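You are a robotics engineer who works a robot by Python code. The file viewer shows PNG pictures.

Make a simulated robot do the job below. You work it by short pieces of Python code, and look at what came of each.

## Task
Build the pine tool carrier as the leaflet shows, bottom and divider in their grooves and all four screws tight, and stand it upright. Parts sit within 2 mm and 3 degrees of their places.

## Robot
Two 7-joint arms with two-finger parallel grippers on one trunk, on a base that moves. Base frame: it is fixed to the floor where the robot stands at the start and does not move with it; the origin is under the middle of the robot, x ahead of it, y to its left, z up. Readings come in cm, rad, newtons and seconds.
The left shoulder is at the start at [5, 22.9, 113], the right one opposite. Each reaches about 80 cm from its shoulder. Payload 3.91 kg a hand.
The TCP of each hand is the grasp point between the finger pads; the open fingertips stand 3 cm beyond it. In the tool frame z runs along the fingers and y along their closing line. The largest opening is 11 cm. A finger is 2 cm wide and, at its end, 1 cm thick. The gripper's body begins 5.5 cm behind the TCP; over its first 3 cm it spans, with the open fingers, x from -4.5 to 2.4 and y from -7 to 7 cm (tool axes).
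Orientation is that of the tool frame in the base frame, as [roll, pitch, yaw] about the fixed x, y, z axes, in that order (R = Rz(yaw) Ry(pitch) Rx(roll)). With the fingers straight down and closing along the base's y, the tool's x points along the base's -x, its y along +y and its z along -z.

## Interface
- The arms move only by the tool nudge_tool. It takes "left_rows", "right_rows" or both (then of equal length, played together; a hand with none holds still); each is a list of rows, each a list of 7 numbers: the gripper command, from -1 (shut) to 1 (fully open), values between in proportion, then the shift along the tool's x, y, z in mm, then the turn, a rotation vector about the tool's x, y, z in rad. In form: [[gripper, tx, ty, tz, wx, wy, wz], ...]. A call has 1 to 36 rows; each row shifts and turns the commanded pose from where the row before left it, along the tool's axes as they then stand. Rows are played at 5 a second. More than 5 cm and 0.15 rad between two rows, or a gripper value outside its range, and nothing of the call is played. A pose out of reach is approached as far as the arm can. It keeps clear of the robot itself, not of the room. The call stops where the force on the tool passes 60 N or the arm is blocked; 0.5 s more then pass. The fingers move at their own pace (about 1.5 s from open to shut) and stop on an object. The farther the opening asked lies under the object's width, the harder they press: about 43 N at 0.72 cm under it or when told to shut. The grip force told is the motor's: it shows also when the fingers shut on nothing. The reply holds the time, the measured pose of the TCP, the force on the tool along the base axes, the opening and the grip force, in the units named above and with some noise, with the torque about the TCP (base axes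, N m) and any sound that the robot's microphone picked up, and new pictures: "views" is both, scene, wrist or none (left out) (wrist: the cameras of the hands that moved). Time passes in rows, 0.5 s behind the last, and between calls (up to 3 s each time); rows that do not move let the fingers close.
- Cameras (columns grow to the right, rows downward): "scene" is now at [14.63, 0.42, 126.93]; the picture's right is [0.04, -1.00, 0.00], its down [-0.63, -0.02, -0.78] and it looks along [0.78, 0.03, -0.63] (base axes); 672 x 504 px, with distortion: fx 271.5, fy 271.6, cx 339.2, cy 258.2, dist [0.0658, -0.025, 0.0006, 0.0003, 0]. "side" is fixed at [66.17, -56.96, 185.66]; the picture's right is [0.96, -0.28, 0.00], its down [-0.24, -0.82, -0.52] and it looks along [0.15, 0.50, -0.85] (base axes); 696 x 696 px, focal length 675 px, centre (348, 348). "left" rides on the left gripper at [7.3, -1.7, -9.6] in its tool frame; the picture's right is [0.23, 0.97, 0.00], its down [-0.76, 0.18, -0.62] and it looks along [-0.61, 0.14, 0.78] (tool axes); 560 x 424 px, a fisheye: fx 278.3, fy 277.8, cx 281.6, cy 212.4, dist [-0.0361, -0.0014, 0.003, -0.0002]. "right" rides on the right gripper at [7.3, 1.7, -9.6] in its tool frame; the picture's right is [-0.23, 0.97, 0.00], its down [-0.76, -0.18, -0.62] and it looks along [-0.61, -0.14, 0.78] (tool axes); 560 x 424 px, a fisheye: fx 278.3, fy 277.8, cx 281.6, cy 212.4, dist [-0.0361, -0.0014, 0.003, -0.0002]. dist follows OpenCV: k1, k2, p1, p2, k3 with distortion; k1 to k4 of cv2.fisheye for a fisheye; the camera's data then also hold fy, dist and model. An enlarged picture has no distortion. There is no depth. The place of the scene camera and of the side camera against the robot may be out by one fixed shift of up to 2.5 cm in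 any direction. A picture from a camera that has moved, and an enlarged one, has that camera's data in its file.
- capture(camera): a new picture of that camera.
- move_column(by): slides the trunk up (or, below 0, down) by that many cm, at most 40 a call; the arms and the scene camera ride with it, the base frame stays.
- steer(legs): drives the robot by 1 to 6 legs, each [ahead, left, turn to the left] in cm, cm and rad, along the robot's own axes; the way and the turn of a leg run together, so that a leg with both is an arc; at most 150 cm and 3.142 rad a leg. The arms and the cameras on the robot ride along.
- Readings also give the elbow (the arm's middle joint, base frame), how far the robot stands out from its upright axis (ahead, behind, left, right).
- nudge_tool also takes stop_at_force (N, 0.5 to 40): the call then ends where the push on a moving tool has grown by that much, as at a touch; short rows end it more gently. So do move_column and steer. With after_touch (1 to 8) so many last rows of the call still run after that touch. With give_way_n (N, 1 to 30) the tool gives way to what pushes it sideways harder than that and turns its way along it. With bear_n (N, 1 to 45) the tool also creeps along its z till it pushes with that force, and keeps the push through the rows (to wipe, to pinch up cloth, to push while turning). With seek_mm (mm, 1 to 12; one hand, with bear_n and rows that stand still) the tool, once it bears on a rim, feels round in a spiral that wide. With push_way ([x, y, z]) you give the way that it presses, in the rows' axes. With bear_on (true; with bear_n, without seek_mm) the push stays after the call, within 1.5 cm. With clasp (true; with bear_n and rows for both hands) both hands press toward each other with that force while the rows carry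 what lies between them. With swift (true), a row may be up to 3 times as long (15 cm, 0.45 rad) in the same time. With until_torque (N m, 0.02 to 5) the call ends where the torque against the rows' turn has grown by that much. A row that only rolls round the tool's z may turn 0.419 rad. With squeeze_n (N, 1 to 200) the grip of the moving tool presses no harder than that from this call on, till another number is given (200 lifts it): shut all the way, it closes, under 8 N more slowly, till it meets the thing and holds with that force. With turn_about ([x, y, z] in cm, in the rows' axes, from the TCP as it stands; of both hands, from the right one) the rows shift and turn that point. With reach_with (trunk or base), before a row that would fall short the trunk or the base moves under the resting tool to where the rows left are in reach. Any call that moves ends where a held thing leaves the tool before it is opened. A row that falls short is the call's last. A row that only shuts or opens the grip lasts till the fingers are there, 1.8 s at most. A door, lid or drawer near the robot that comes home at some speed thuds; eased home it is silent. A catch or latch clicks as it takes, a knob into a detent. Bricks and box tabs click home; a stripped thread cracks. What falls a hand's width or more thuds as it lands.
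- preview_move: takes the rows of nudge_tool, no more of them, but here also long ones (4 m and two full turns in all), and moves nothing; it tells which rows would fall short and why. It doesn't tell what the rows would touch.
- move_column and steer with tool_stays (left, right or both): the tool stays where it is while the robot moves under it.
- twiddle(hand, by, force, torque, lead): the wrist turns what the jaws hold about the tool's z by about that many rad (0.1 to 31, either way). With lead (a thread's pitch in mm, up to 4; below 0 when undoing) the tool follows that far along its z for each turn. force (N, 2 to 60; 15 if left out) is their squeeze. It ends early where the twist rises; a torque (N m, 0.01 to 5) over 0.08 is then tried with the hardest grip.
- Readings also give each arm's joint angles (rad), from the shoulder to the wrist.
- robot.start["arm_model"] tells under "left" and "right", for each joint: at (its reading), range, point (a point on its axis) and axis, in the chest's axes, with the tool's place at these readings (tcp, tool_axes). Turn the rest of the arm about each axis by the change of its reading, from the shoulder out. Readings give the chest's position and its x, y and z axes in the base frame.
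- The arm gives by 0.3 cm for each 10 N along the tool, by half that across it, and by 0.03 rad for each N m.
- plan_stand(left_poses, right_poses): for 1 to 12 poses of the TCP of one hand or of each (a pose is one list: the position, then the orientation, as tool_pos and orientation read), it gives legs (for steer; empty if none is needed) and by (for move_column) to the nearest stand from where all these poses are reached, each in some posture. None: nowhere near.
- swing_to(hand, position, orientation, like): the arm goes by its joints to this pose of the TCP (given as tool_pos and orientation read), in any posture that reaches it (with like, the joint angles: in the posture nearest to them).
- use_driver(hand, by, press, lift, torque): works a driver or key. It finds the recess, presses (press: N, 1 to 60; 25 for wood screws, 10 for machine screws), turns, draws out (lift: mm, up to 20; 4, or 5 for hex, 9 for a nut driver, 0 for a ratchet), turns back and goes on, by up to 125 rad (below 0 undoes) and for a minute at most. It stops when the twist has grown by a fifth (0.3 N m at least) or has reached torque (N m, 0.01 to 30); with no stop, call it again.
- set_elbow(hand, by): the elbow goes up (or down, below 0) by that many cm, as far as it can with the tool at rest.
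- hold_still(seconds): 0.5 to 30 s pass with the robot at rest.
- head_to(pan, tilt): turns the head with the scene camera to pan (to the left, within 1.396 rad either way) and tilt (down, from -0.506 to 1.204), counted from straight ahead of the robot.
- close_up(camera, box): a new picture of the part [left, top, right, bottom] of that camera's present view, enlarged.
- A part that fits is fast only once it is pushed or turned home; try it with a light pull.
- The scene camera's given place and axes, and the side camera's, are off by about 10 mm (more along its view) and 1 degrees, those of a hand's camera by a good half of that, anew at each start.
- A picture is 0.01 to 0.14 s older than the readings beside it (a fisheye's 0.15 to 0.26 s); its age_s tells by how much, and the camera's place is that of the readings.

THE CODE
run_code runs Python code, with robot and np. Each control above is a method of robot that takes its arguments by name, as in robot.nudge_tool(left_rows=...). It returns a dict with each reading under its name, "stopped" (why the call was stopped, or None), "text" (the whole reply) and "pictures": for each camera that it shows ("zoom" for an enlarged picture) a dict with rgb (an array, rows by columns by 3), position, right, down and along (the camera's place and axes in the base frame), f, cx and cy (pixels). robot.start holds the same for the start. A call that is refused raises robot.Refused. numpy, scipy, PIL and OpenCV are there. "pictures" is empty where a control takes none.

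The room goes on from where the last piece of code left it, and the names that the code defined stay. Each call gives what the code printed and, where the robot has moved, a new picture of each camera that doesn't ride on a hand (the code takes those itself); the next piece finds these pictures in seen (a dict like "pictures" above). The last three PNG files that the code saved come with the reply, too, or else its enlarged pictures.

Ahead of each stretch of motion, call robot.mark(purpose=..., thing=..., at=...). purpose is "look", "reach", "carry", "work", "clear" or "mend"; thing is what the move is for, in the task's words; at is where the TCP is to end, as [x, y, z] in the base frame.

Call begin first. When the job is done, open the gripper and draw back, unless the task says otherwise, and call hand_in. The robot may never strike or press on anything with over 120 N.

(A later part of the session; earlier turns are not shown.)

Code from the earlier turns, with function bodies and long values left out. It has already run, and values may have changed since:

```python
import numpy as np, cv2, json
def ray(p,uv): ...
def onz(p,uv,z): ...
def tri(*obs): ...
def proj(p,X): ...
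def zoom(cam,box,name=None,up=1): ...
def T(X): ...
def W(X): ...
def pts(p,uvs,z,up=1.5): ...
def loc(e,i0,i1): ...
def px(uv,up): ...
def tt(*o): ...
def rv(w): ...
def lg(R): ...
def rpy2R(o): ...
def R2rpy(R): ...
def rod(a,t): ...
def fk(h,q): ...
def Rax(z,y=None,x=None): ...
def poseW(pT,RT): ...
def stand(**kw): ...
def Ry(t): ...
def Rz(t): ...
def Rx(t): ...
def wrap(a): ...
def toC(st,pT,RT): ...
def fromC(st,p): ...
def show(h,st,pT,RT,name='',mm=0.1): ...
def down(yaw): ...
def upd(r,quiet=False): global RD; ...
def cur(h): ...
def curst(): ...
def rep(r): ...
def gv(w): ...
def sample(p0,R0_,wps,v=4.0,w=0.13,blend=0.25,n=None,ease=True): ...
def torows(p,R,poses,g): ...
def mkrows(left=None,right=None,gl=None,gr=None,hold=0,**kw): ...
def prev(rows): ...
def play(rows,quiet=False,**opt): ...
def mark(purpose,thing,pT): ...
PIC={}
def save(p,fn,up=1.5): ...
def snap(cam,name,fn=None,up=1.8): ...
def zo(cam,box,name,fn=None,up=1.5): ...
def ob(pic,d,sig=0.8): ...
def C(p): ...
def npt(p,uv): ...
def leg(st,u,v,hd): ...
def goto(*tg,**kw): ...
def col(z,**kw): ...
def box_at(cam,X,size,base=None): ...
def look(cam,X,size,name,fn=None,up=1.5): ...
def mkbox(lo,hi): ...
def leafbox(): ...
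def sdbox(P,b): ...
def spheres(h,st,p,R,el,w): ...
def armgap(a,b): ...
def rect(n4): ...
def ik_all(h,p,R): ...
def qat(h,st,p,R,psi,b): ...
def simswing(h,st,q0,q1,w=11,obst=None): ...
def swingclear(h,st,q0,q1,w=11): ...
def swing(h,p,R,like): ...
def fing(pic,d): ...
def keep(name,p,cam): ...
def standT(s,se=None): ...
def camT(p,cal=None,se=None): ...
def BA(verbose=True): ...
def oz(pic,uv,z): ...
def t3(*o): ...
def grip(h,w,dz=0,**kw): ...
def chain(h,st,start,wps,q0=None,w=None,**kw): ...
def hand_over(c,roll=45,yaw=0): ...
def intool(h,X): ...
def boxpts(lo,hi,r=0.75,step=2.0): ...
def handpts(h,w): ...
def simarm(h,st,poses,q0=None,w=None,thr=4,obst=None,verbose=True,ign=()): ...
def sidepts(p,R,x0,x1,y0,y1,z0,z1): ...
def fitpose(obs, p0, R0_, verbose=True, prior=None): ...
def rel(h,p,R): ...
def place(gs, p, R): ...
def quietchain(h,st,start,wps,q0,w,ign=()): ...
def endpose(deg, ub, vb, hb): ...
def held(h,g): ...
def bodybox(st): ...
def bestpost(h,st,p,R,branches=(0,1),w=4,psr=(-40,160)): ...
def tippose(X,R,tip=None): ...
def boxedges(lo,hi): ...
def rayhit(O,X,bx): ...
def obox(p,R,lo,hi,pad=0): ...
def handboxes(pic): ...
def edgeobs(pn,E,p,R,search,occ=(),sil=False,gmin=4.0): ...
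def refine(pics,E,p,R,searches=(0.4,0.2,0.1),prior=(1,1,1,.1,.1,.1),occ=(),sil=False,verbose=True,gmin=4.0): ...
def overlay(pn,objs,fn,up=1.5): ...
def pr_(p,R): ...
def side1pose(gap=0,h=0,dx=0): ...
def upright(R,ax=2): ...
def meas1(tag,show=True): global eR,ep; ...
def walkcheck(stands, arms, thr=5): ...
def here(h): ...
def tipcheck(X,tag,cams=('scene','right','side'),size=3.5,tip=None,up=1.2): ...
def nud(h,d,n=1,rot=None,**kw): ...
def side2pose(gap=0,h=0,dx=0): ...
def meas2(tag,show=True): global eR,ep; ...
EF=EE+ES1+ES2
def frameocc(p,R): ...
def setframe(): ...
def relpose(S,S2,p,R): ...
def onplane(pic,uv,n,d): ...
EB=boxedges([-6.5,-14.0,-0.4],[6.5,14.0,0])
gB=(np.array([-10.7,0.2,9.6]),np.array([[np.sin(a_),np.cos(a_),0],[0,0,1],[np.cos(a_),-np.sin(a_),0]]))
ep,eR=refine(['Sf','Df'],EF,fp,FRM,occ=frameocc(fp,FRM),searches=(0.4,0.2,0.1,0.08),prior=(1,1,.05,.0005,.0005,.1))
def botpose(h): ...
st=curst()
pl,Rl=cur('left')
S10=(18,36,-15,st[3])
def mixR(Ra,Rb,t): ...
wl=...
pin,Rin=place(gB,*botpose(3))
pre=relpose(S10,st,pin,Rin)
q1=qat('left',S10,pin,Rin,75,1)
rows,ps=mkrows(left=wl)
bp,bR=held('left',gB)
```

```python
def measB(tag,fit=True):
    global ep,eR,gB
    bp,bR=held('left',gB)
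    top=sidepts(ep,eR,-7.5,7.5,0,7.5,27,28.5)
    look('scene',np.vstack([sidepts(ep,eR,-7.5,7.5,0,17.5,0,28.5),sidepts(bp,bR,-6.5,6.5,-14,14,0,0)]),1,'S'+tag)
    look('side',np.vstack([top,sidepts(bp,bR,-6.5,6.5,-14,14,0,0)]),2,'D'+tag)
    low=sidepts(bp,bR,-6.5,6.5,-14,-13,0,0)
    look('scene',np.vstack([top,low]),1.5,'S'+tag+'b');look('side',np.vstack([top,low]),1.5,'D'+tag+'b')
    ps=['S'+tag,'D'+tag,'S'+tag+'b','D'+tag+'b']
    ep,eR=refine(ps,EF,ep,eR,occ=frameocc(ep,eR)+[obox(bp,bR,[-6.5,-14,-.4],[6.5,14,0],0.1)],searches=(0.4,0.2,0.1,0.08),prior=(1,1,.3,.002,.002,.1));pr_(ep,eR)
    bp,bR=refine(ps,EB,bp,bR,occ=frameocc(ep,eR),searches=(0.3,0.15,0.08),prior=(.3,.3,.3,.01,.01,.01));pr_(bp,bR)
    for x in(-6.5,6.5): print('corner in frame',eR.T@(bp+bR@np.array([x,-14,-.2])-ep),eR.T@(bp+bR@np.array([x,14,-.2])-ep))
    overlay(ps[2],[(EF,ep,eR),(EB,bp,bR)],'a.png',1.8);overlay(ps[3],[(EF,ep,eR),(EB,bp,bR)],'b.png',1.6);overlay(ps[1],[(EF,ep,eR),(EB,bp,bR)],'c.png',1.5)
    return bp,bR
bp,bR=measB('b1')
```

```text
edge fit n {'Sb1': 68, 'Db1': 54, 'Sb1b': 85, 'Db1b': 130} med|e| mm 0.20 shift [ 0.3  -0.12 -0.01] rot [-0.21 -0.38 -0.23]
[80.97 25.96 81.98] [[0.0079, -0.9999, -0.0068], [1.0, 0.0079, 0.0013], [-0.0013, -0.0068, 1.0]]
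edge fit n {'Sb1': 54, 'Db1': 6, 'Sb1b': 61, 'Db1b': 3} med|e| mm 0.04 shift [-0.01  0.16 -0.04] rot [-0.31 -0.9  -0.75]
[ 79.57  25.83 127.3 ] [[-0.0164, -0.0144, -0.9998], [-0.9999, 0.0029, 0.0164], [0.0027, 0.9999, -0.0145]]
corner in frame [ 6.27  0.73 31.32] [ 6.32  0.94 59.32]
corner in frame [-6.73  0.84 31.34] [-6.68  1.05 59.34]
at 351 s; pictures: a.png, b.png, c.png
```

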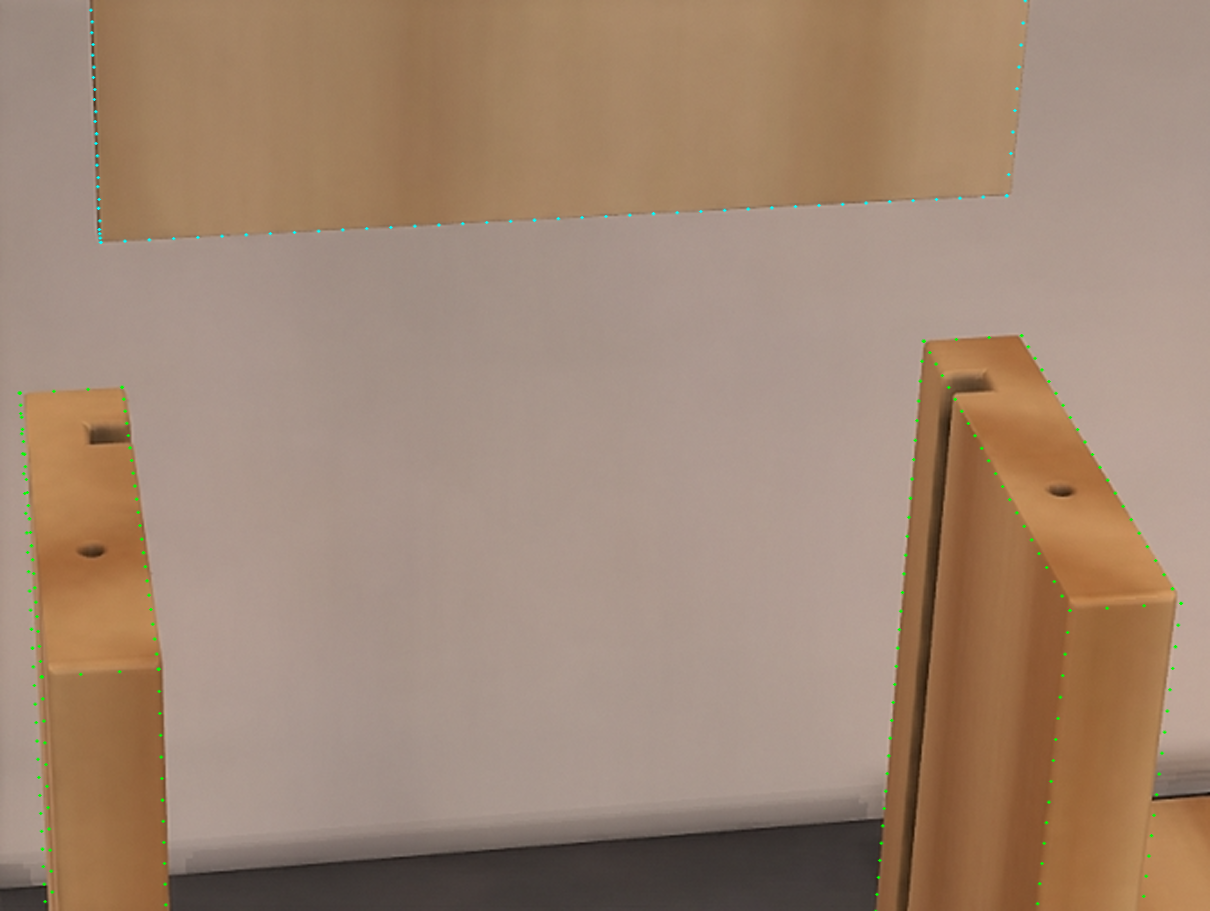

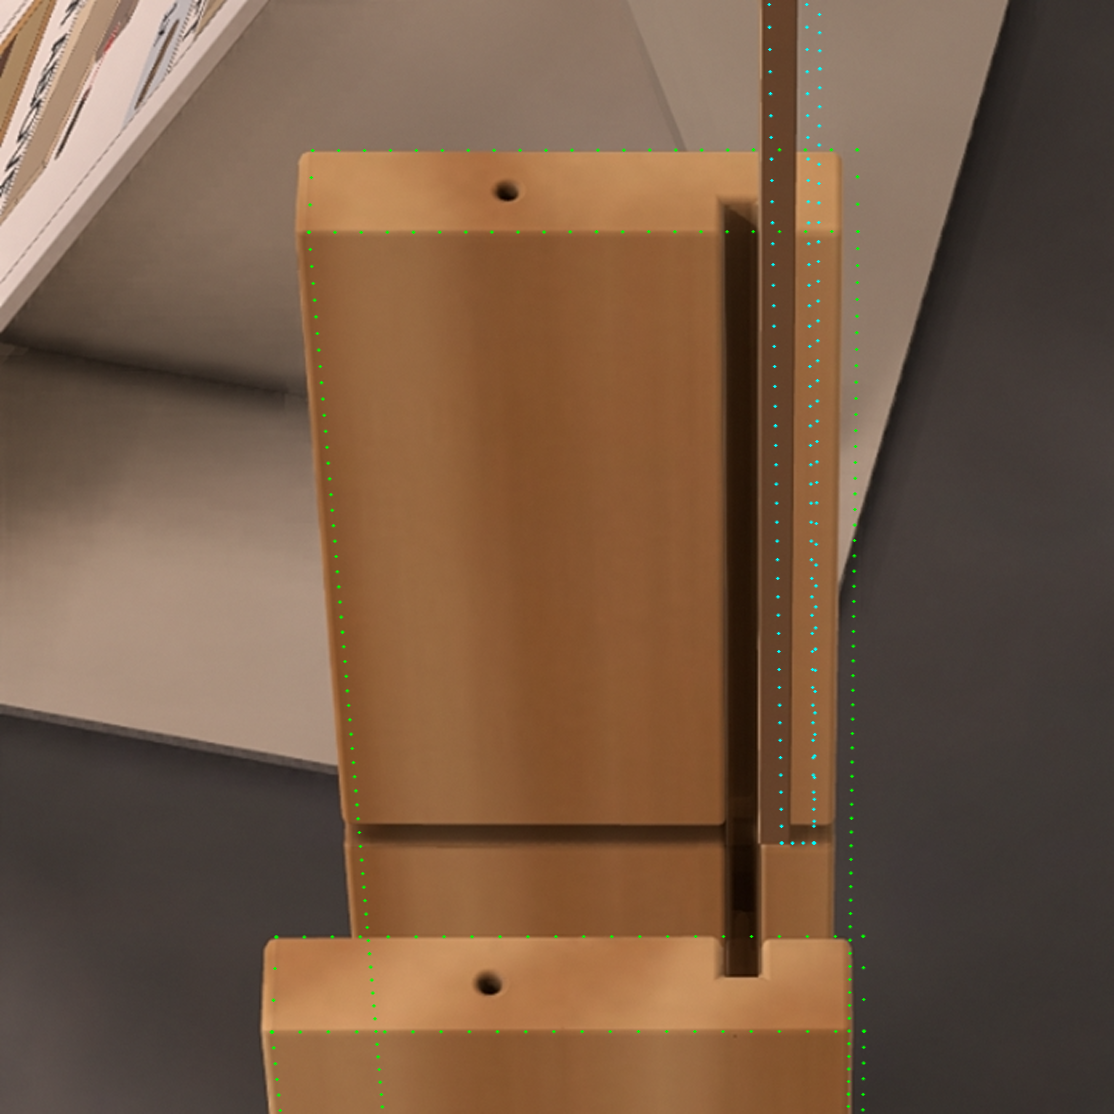

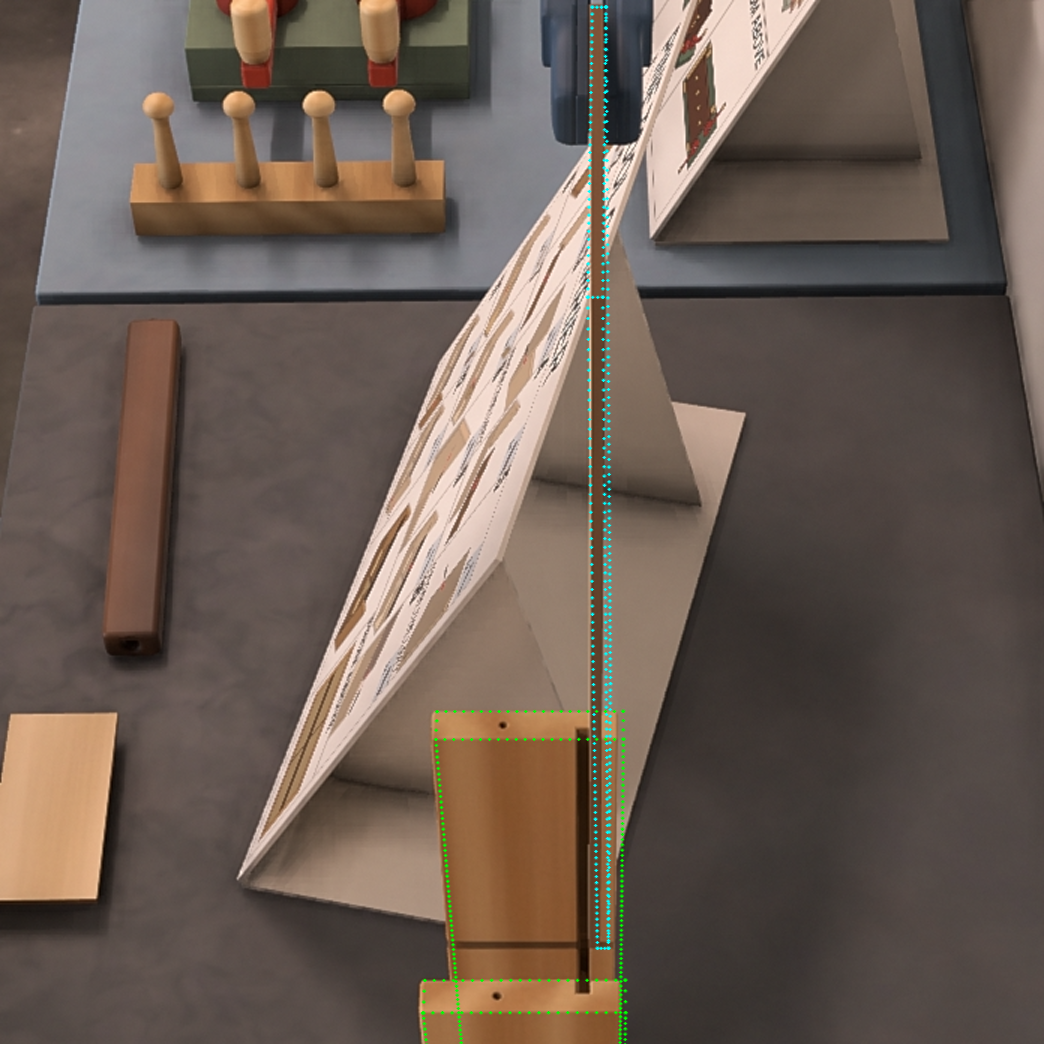

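```python
from scipy.ndimage import map_coordinates,gaussian_filter
def prof(pn,y,x0,x1,up=None,dy=3):
    pic=PIC[pn];up=up or pic.get('up',1);xs=np.arange(x0,x1,0.5)
    im=pic['rgb'].astype(float)
    P=np.stack([np.mean([map_coordinates(im[...,k],[np.full_like(xs,(y+j+.5)/up-.5),(xs+.5)/up-.5],order=1) for j in range(-dy,dy+1)],0) for k in range(3)],1)
    g=np.linalg.norm(np.gradient(gaussian_filter(P,(2,0)),axis=0),axis=1)
    pk=[i for i in range(1,len(g)-1) if g[i]>=g[i-1] and g[i]>g[i+1] and g[i]>0.25*g.max()]
    return [(float(xs[i]),round(float(g[i]),1)) for i in pk]
for y in(30,100,180,300,600,800,960): print(y,prof('Db1b',y,700,870))
for y in(20,170,290,450,690): print('c',y,prof('Db1',y,570,630))
print('scene',prof('Sb1b',230,80,120),prof('Sb1b',20,80,120),prof('Sb1b',185,990,1040),prof('Sb1b',20,1000,1050),prof('Sb1b',435,10,140),prof('Sb1b',381,930,1060))
```

```text
30 [(761.5, 18.9), (797.0, 16.2)]
100 [(761.5, 14.3), (796.5, 18.8)]
180 [(761.0, 15.4), (796.0, 20.3)]
300 [(720.5, 4.7), (724.5, 9.4), (758.0, 16.0), (761.5, 10.6), (795.0, 12.6), (841.0, 6.7)]
600 [(722.5, 5.1), (727.5, 6.8), (757.5, 12.7), (761.5, 4.6), (792.0, 9.8), (838.0, 16.4)]
800 [(724.0, 6.1), (757.5, 18.0), (760.5, 7.2), (790.0, 8.5), (835.0, 9.2)]
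960 [(715.0, 5.7), (722.5, 9.3), (728.5, 7.0), (758.0, 12.2), (761.5, 16.7), (851.5, 11.2)]
c 20 [(572.0, 5.7), (577.0, 9.3), (586.0, 4.4), (589.0, 14.3), (603.0, 14.4), (605.5, 6.6), (616.5, 5.6)]
c 170 [(571.5, 14.0), (584.5, 19.5), (591.0, 19.1), (604.0, 37.4), (607.5, 10.4), (610.5, 12.6), (628.0, 9.7)]
c 290 [(583.0, 13.9), (586.0, 23.1), (590.5, 34.7), (605.5, 11.5)]
c 450 [(588.5, 17.5), (591.0, 27.2), (604.0, 10.8)]
c 690 [(590.0, 20.6), (602.0, 15.9)]
scene [(96.5, 17.1), (100.5, 9.2)] [(89.5, 15.0), (93.5, 7.1)] [(1012.0, 4.2)] [(1025.0, 2.5), (1028.0, 3.5)] [(25.0, 4.7), (89.0, 9.8), (130.5, 17.9)] [(947.5, 2.4), (951.5, 3.7), (989.5, 5.1), (1046.5, 8.0)]
at 351 s; pictures: none, as the robot has not moved
```

```python
V=[0,1,0];U=[1,0,0]
print('plate near edge',onplane('Db1b',(774.3,843),V,19.35),onplane('Db1b',(779.2,30),V,19.35),onplane('Db1',(597.8,297),V,19.35))
print('plate far top',onplane('Db1',(596,10),V,32.35))
print('groove1',oz('Db1b',(742,976),110.46),'groove2',oz('Db1b',(739,203),110.46),'low in groove2',onplane('Db1b',(741.5,800),V,32.1))
print('side outer',oz('Db1b',(851.5,1030),110.46),oz('Db1b',(841,153),110.46))
g2s=onplane('Sb1b',(89,435),U,79.3);g1s=onplane('Sb1b',(989.5,381),U,79.3);print('scene grooves',g2s,g1s,np.linalg.norm(g2s-g1s),(g2s+g1s)/2)
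a=onplane('Sb1b',(100.5,242),U,79.5);b=onplane('Sb1b',(1011.3,194),U,79.5);print('scene plate',a,b,np.linalg.norm(a-b),(a+b)/2)
save(PIC['Sb1'],'a.png',2.0)
```

```text
plate near edge [ 79.58  19.35 113.23] [ 79.57  19.35 127.41] [ 79.54  19.35 141.32]
plate far top [ 79.59  32.35 141.19]
groove1 [ 79.18  19.36 110.46] groove2 [ 79.21  32.49 110.46] low in groove2 [79.24 32.1  97.75]
side outer [ 80.56  18.5  110.46] [ 80.61  33.4  110.46]
scene grooves [ 79.3   32.57 110.51] [ 79.3   19.4  110.49] 13.173167832482084 [ 79.3   25.98 110.5 ]
scene plate [ 79.5   32.3  113.47] [ 79.5   19.27 113.42] 13.030753908542195 [ 79.5   25.78 113.44]
at 351 s; pictures: a.png
```

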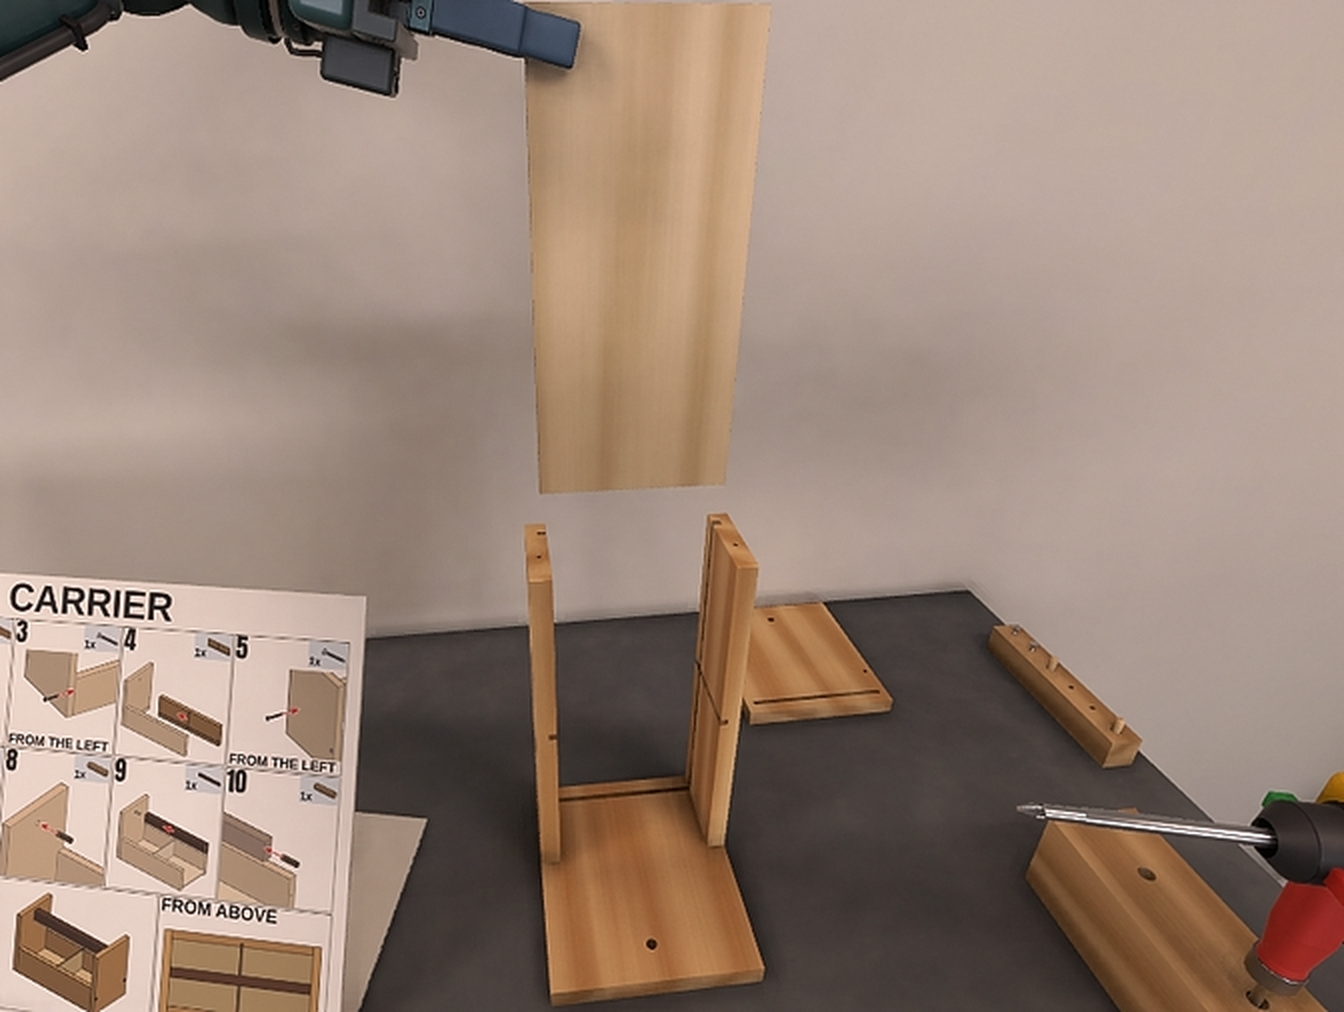

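```python
nud('left',[-0.40,0.20,-2.6],n=4)
```

```text
t 352.4 stopped: None | stand [ 18.5  35.8 -14.8 120.6]
 L p[ 79.45  32.48 137.47] z[-0.003, -0.972, -0.234] x[0.0, -0.234, 0.972] w0.34 g43.1 F[ 0.21 -0.36 -0.9 ] M[0.08 0.02 0.  ]
    q[ 1.96  0.66 -1.53  1.05 -0.4   1.07 -0.96] el[ 57.  67. 130.]
 R p[ 47.57  -1.27 112.08] z[0.267, 0.964, -0.004] x[0.964, -0.267, -0.004] w4.17 g42.9 F[ 0.11 -0.38 -3.  ] M[-0.1  -0.01  0.  ]
    q[ 0.91  1.49 -1.14  1.78 -0.04  1.28 -0.22] el[ 13. -18. 119.]
  > left joints allow a turn about the tool's z of: [2.269, -4.363]
at 352 s; pictures: scene, side
```

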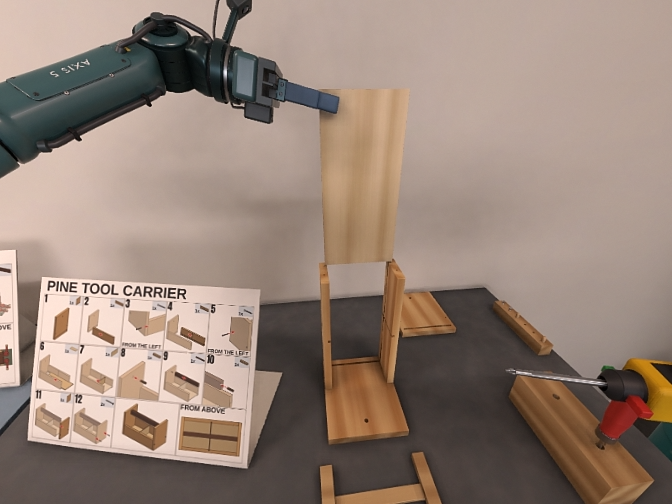

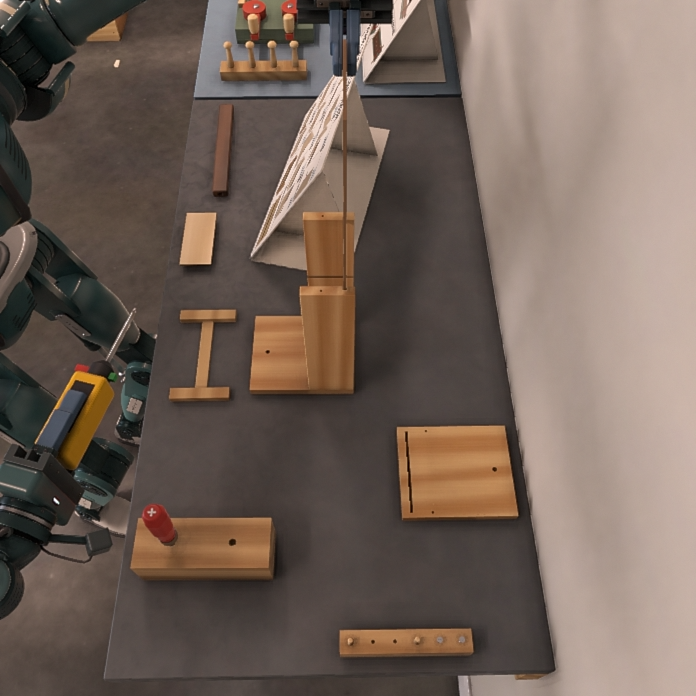

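```python
def lookB(tag):
    look('side',np.array([[79.2,18.5,110.5],[79.2,33.5,111]]),1.5,'D'+tag,'b.png',1.6)
    look('scene',np.array([[79.2,18.5,110.5],[79.2,33.5,111]]),1.0,'S'+tag,'a.png',1.8)
lookB('b2')
```

```text
at 352 s; pictures: b.png, a.png
```

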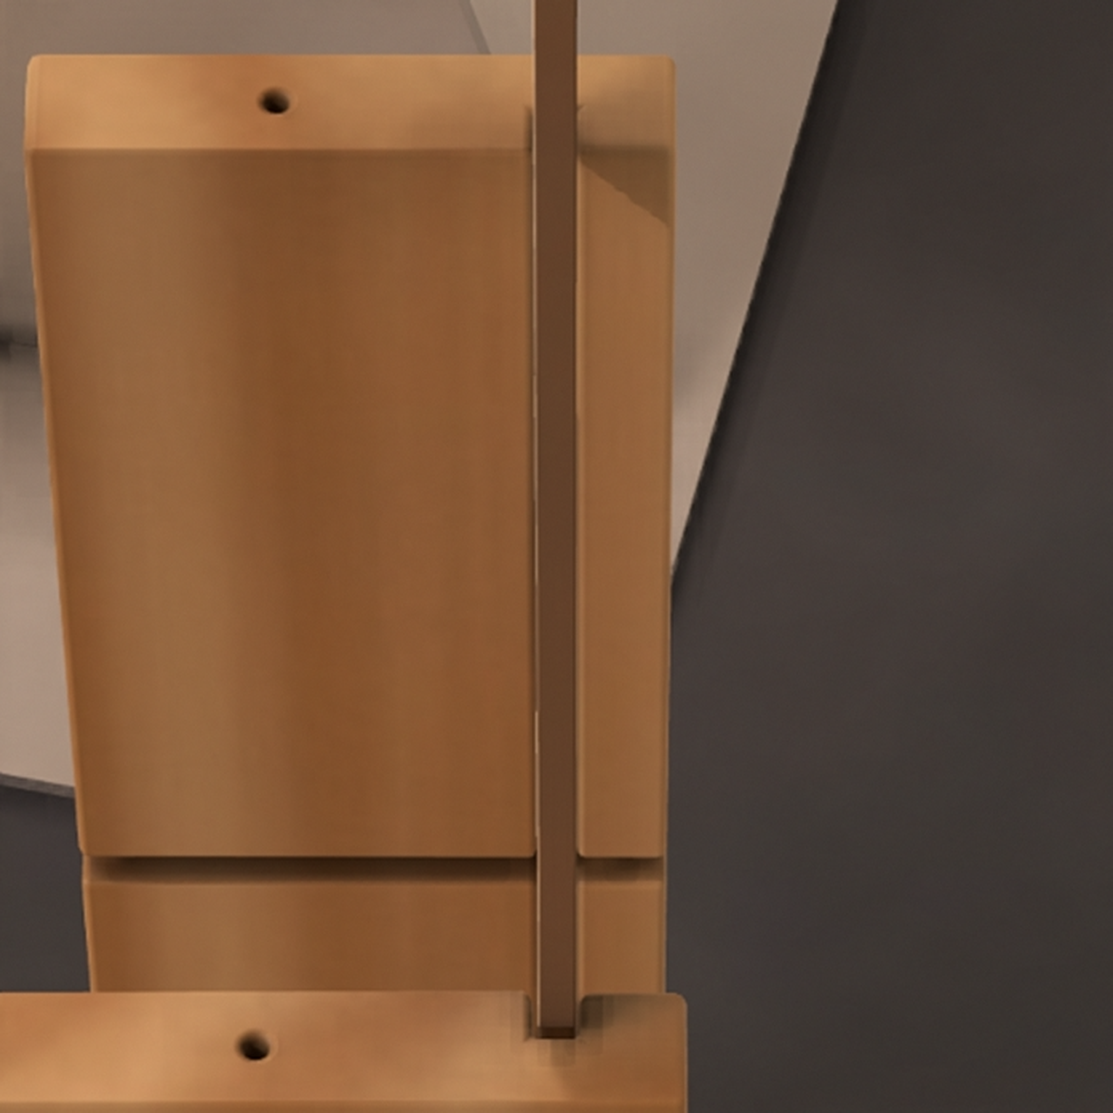

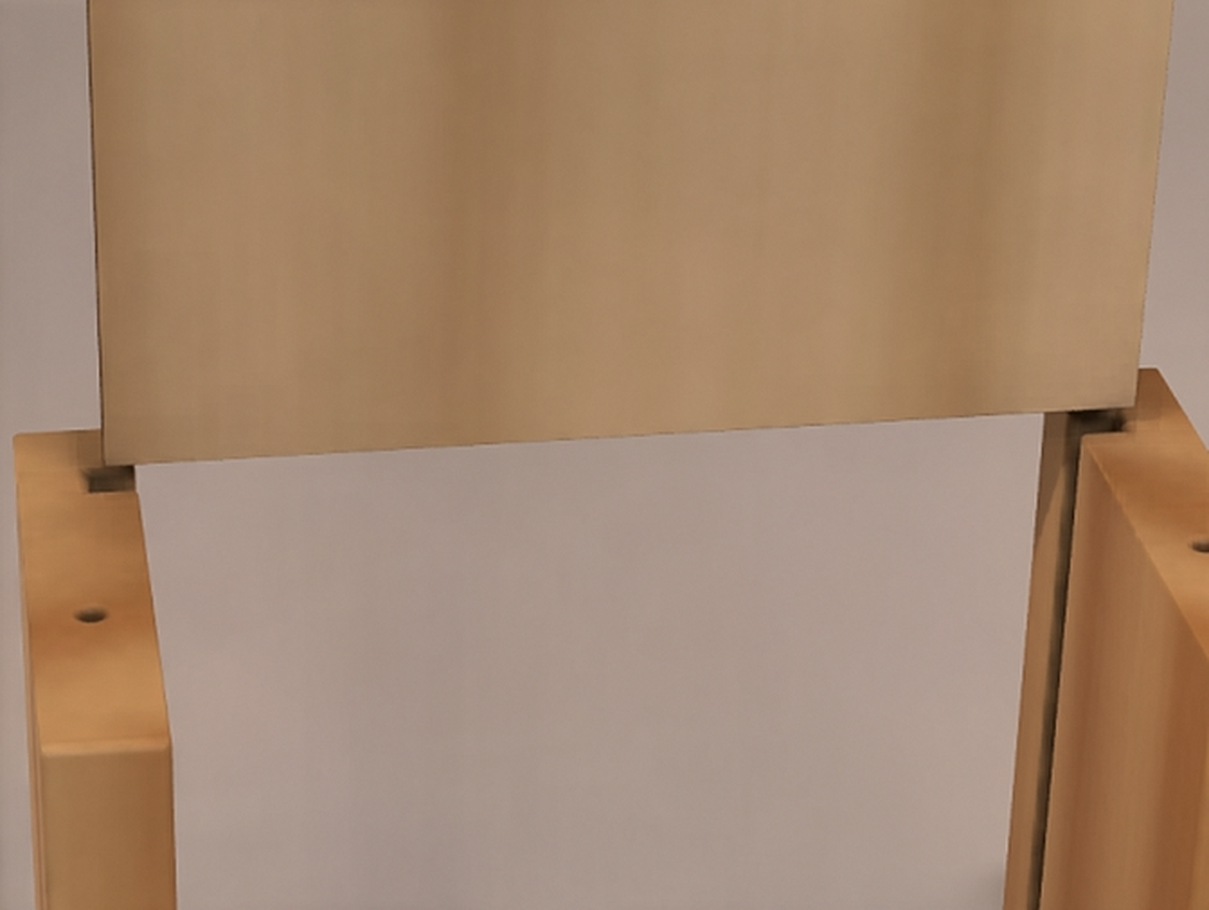

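```python
print(prof('Sb2',455,85,120),prof('Sb2',484,70,150),prof('Sb2',360,1120,1160),prof('Sb2',425,1100,1150),prof('Db2',1015,510,600))
g2s=onplane('Sb2',(89,491),U,78.95);g1s=onplane('Sb2',(1127,432),U,78.95);print('scene grooves',g2s,g1s,np.linalg.norm(g2s-g1s),(g2s+g1s)/2)
a=onplane('Sb2',(105,465),U,79.0);b=onplane('Sb2',(1134.5,406),U,79.0);print('scene plate',a,b,np.linalg.norm(a-b),(a+b)/2)
```

```text
[(100.5, 4.4), (104.0, 6.5)] [(88.0, 8.6), (135.5, 18.9)] [(1139.5, 6.5)] [(1112.0, 2.7), (1123.0, 8.0), (1126.0, 7.3), (1136.5, 3.9)] [(524.0, 6.4), (531.5, 3.7), (536.5, 10.8), (540.0, 13.1), (575.5, 3.6), (580.0, 4.1)]
scene grooves [ 78.95  32.57 110.58] [ 78.95  19.45 110.51] 13.125089804420664 [ 78.95  26.01 110.55]
scene plate [ 79.    32.36 110.91] [ 79.    19.36 110.85] 12.99644957988605 [ 79.    25.86 110.88]
at 352 s; pictures: none, as the robot has not moved
```

```python
p,R=cur('left')
mark('work','bottom',p+[0,0.13,-25.3])
rows,ps=mkrows(left=[(p+[0,0.13,0],R,0.13),(p+[0,0.13,0.001],R,0.001),(p+[0,0.13,-0.9],R,0.25),(p+[0,0.13,-3],R,0.5)],ease=False)
play(rows,stop_at_force=3)
```

```text
t 354.8 stopped: None | stand [ 18.5  35.8 -14.8 120.6]
 L p[ 79.31  32.84 134.57] z[-0.008, -0.973, -0.232] x[0.0, -0.232, 0.973] w0.34 g42.7 F[-0.83  0.7  -1.  ] M[ 0.02 -0.02  0.  ]
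    q[ 1.9   0.7  -1.52  1.13 -0.41  1.02 -0.99] el[ 57.  68. 129.]
 R p[ 47.58  -1.28 112.08] z[0.267, 0.964, -0.004] x[0.964, -0.267, -0.004] w4.17 g42.7 F[ 0.03 -0.1  -3.3 ] M[-0.09 -0.04  0.  ]
    q[ 0.91  1.49 -1.14  1.78 -0.04  1.28 -0.22] el[ 13. -18. 119.]
  > left joints allow a turn about the tool's z of: [2.269, -4.538]
at 355 s; pictures: scene, side
```

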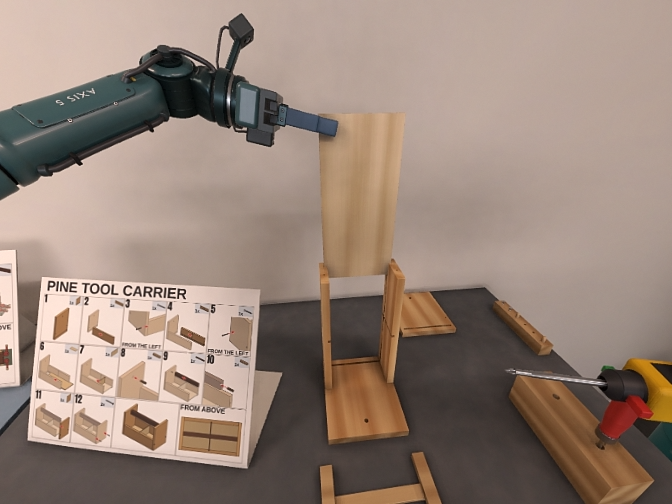

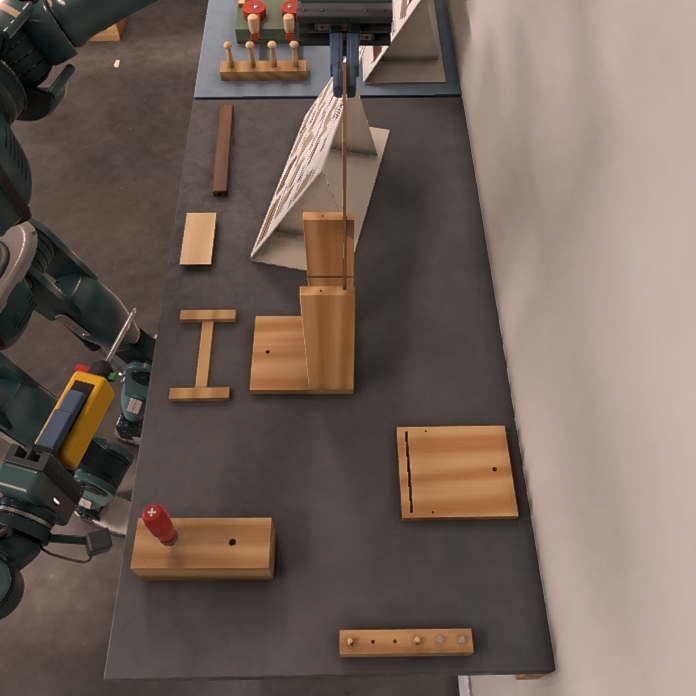

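```python
lookB('b3')
```

```text
at 355 s; pictures: b.png, a.png
```

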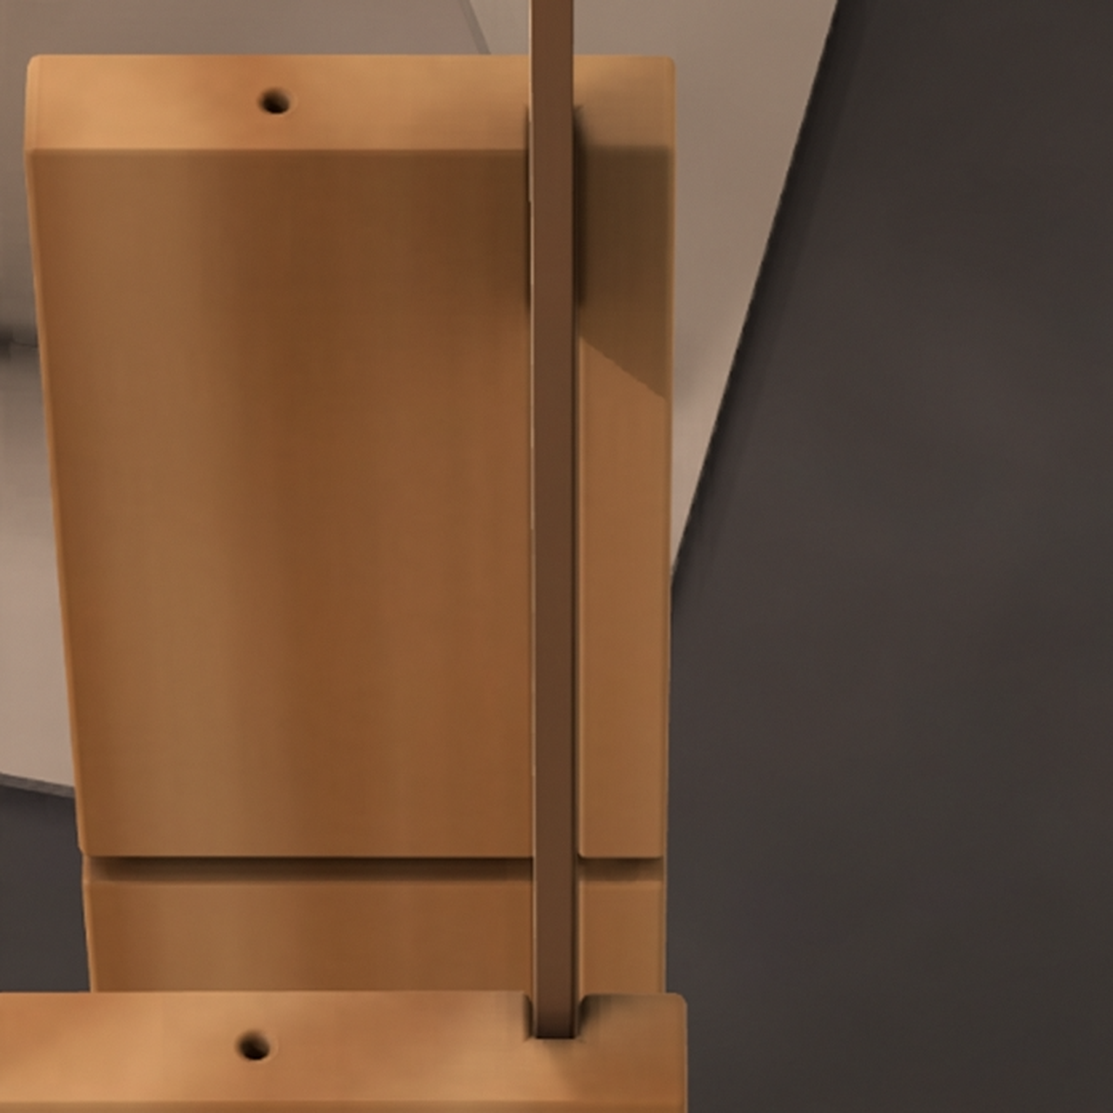

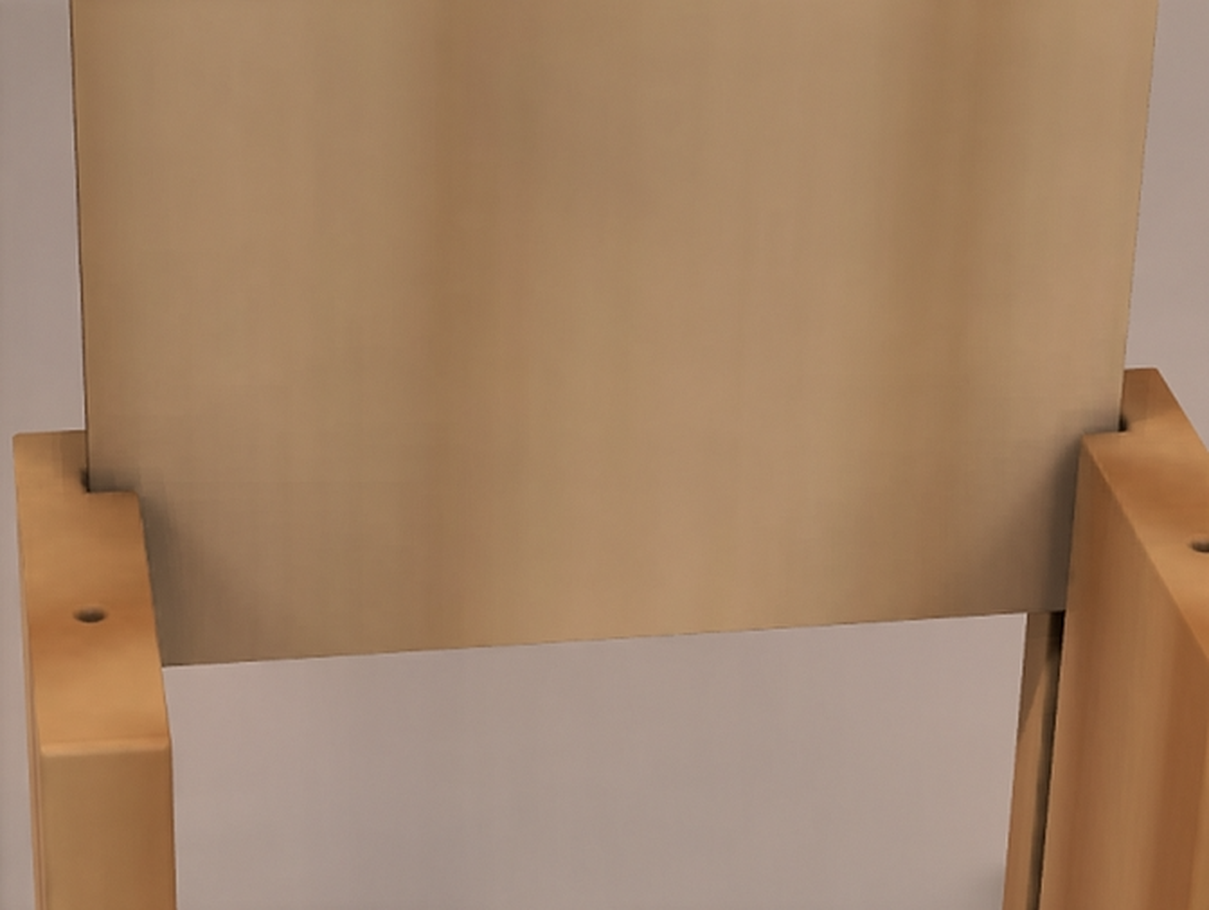

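```python
p,R=cur('left')
rows,ps=mkrows(left=[(np.array([p[0]+0.02,p[1]-0.03,112.2]),R,1.2)],ease=False)
a=simarm('left',curst(),ps['left'],ign=[('side1','held'),('side2','held'),('end1','held'),('table','held')])
play(rows,stop_at_force=5)
```

```text
left n 19 end q [ 1.42  0.79 -1.46  1.32 -0.4   0.82 -1.38] el [ 57.  71. 117.] psi 82 min margin 1.00 maxstep 0.03 {('side2', 'finger'): (0.5, 18), ('leaf', 'body'): (2.3, 18), ('leaf', 'wrist'): (2.5, 18), ('leaf', 'forearm'): (3.3, 18)}
t 364.2 stopped: None | stand [ 18.6  35.9 -14.8 120.6]
 L p[ 79.3   32.84 112.23] z[-0.005, -0.973, -0.233] x[-0.0, -0.233, 0.973] w0.34 g42.8 F[ 0.06 -1.65 -1.1 ] M[-0.07  0.01  0.04]
    q[ 1.46  0.81 -1.52  1.33 -0.35  0.81 -1.41] el[ 57.  71. 118.]
 R p[ 47.56  -1.31 112.08] z[0.267, 0.964, -0.004] x[0.964, -0.267, -0.004] w4.17 g42.7 F[ 0.16  0.88 -2.8 ] M[-0.06  0.01  0.03]
    q[ 0.91  1.49 -1.13  1.78 -0.04  1.28 -0.21] el[ 13. -19. 119.]
  > left joints allow a turn about the tool's z of: [1.92, -5.061]
at 364 s; pictures: scene, side
```

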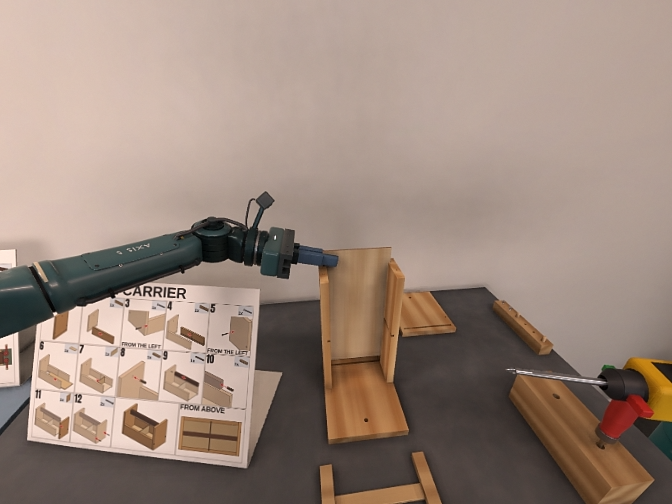

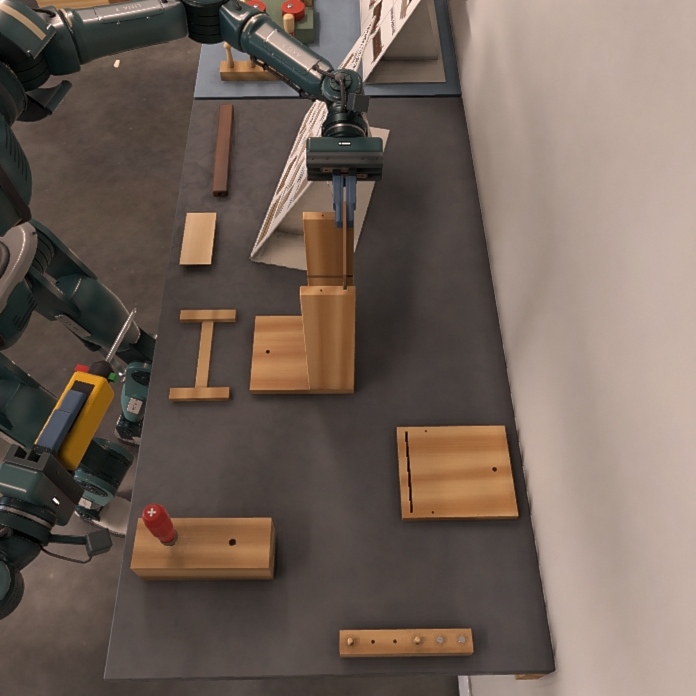

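```python
lookB('b4');look('scene',np.array([79,26,85]),18,'Sx','c.png',1.5)
```

```text
at 364 s; pictures: b.png, a.png, c.png
```

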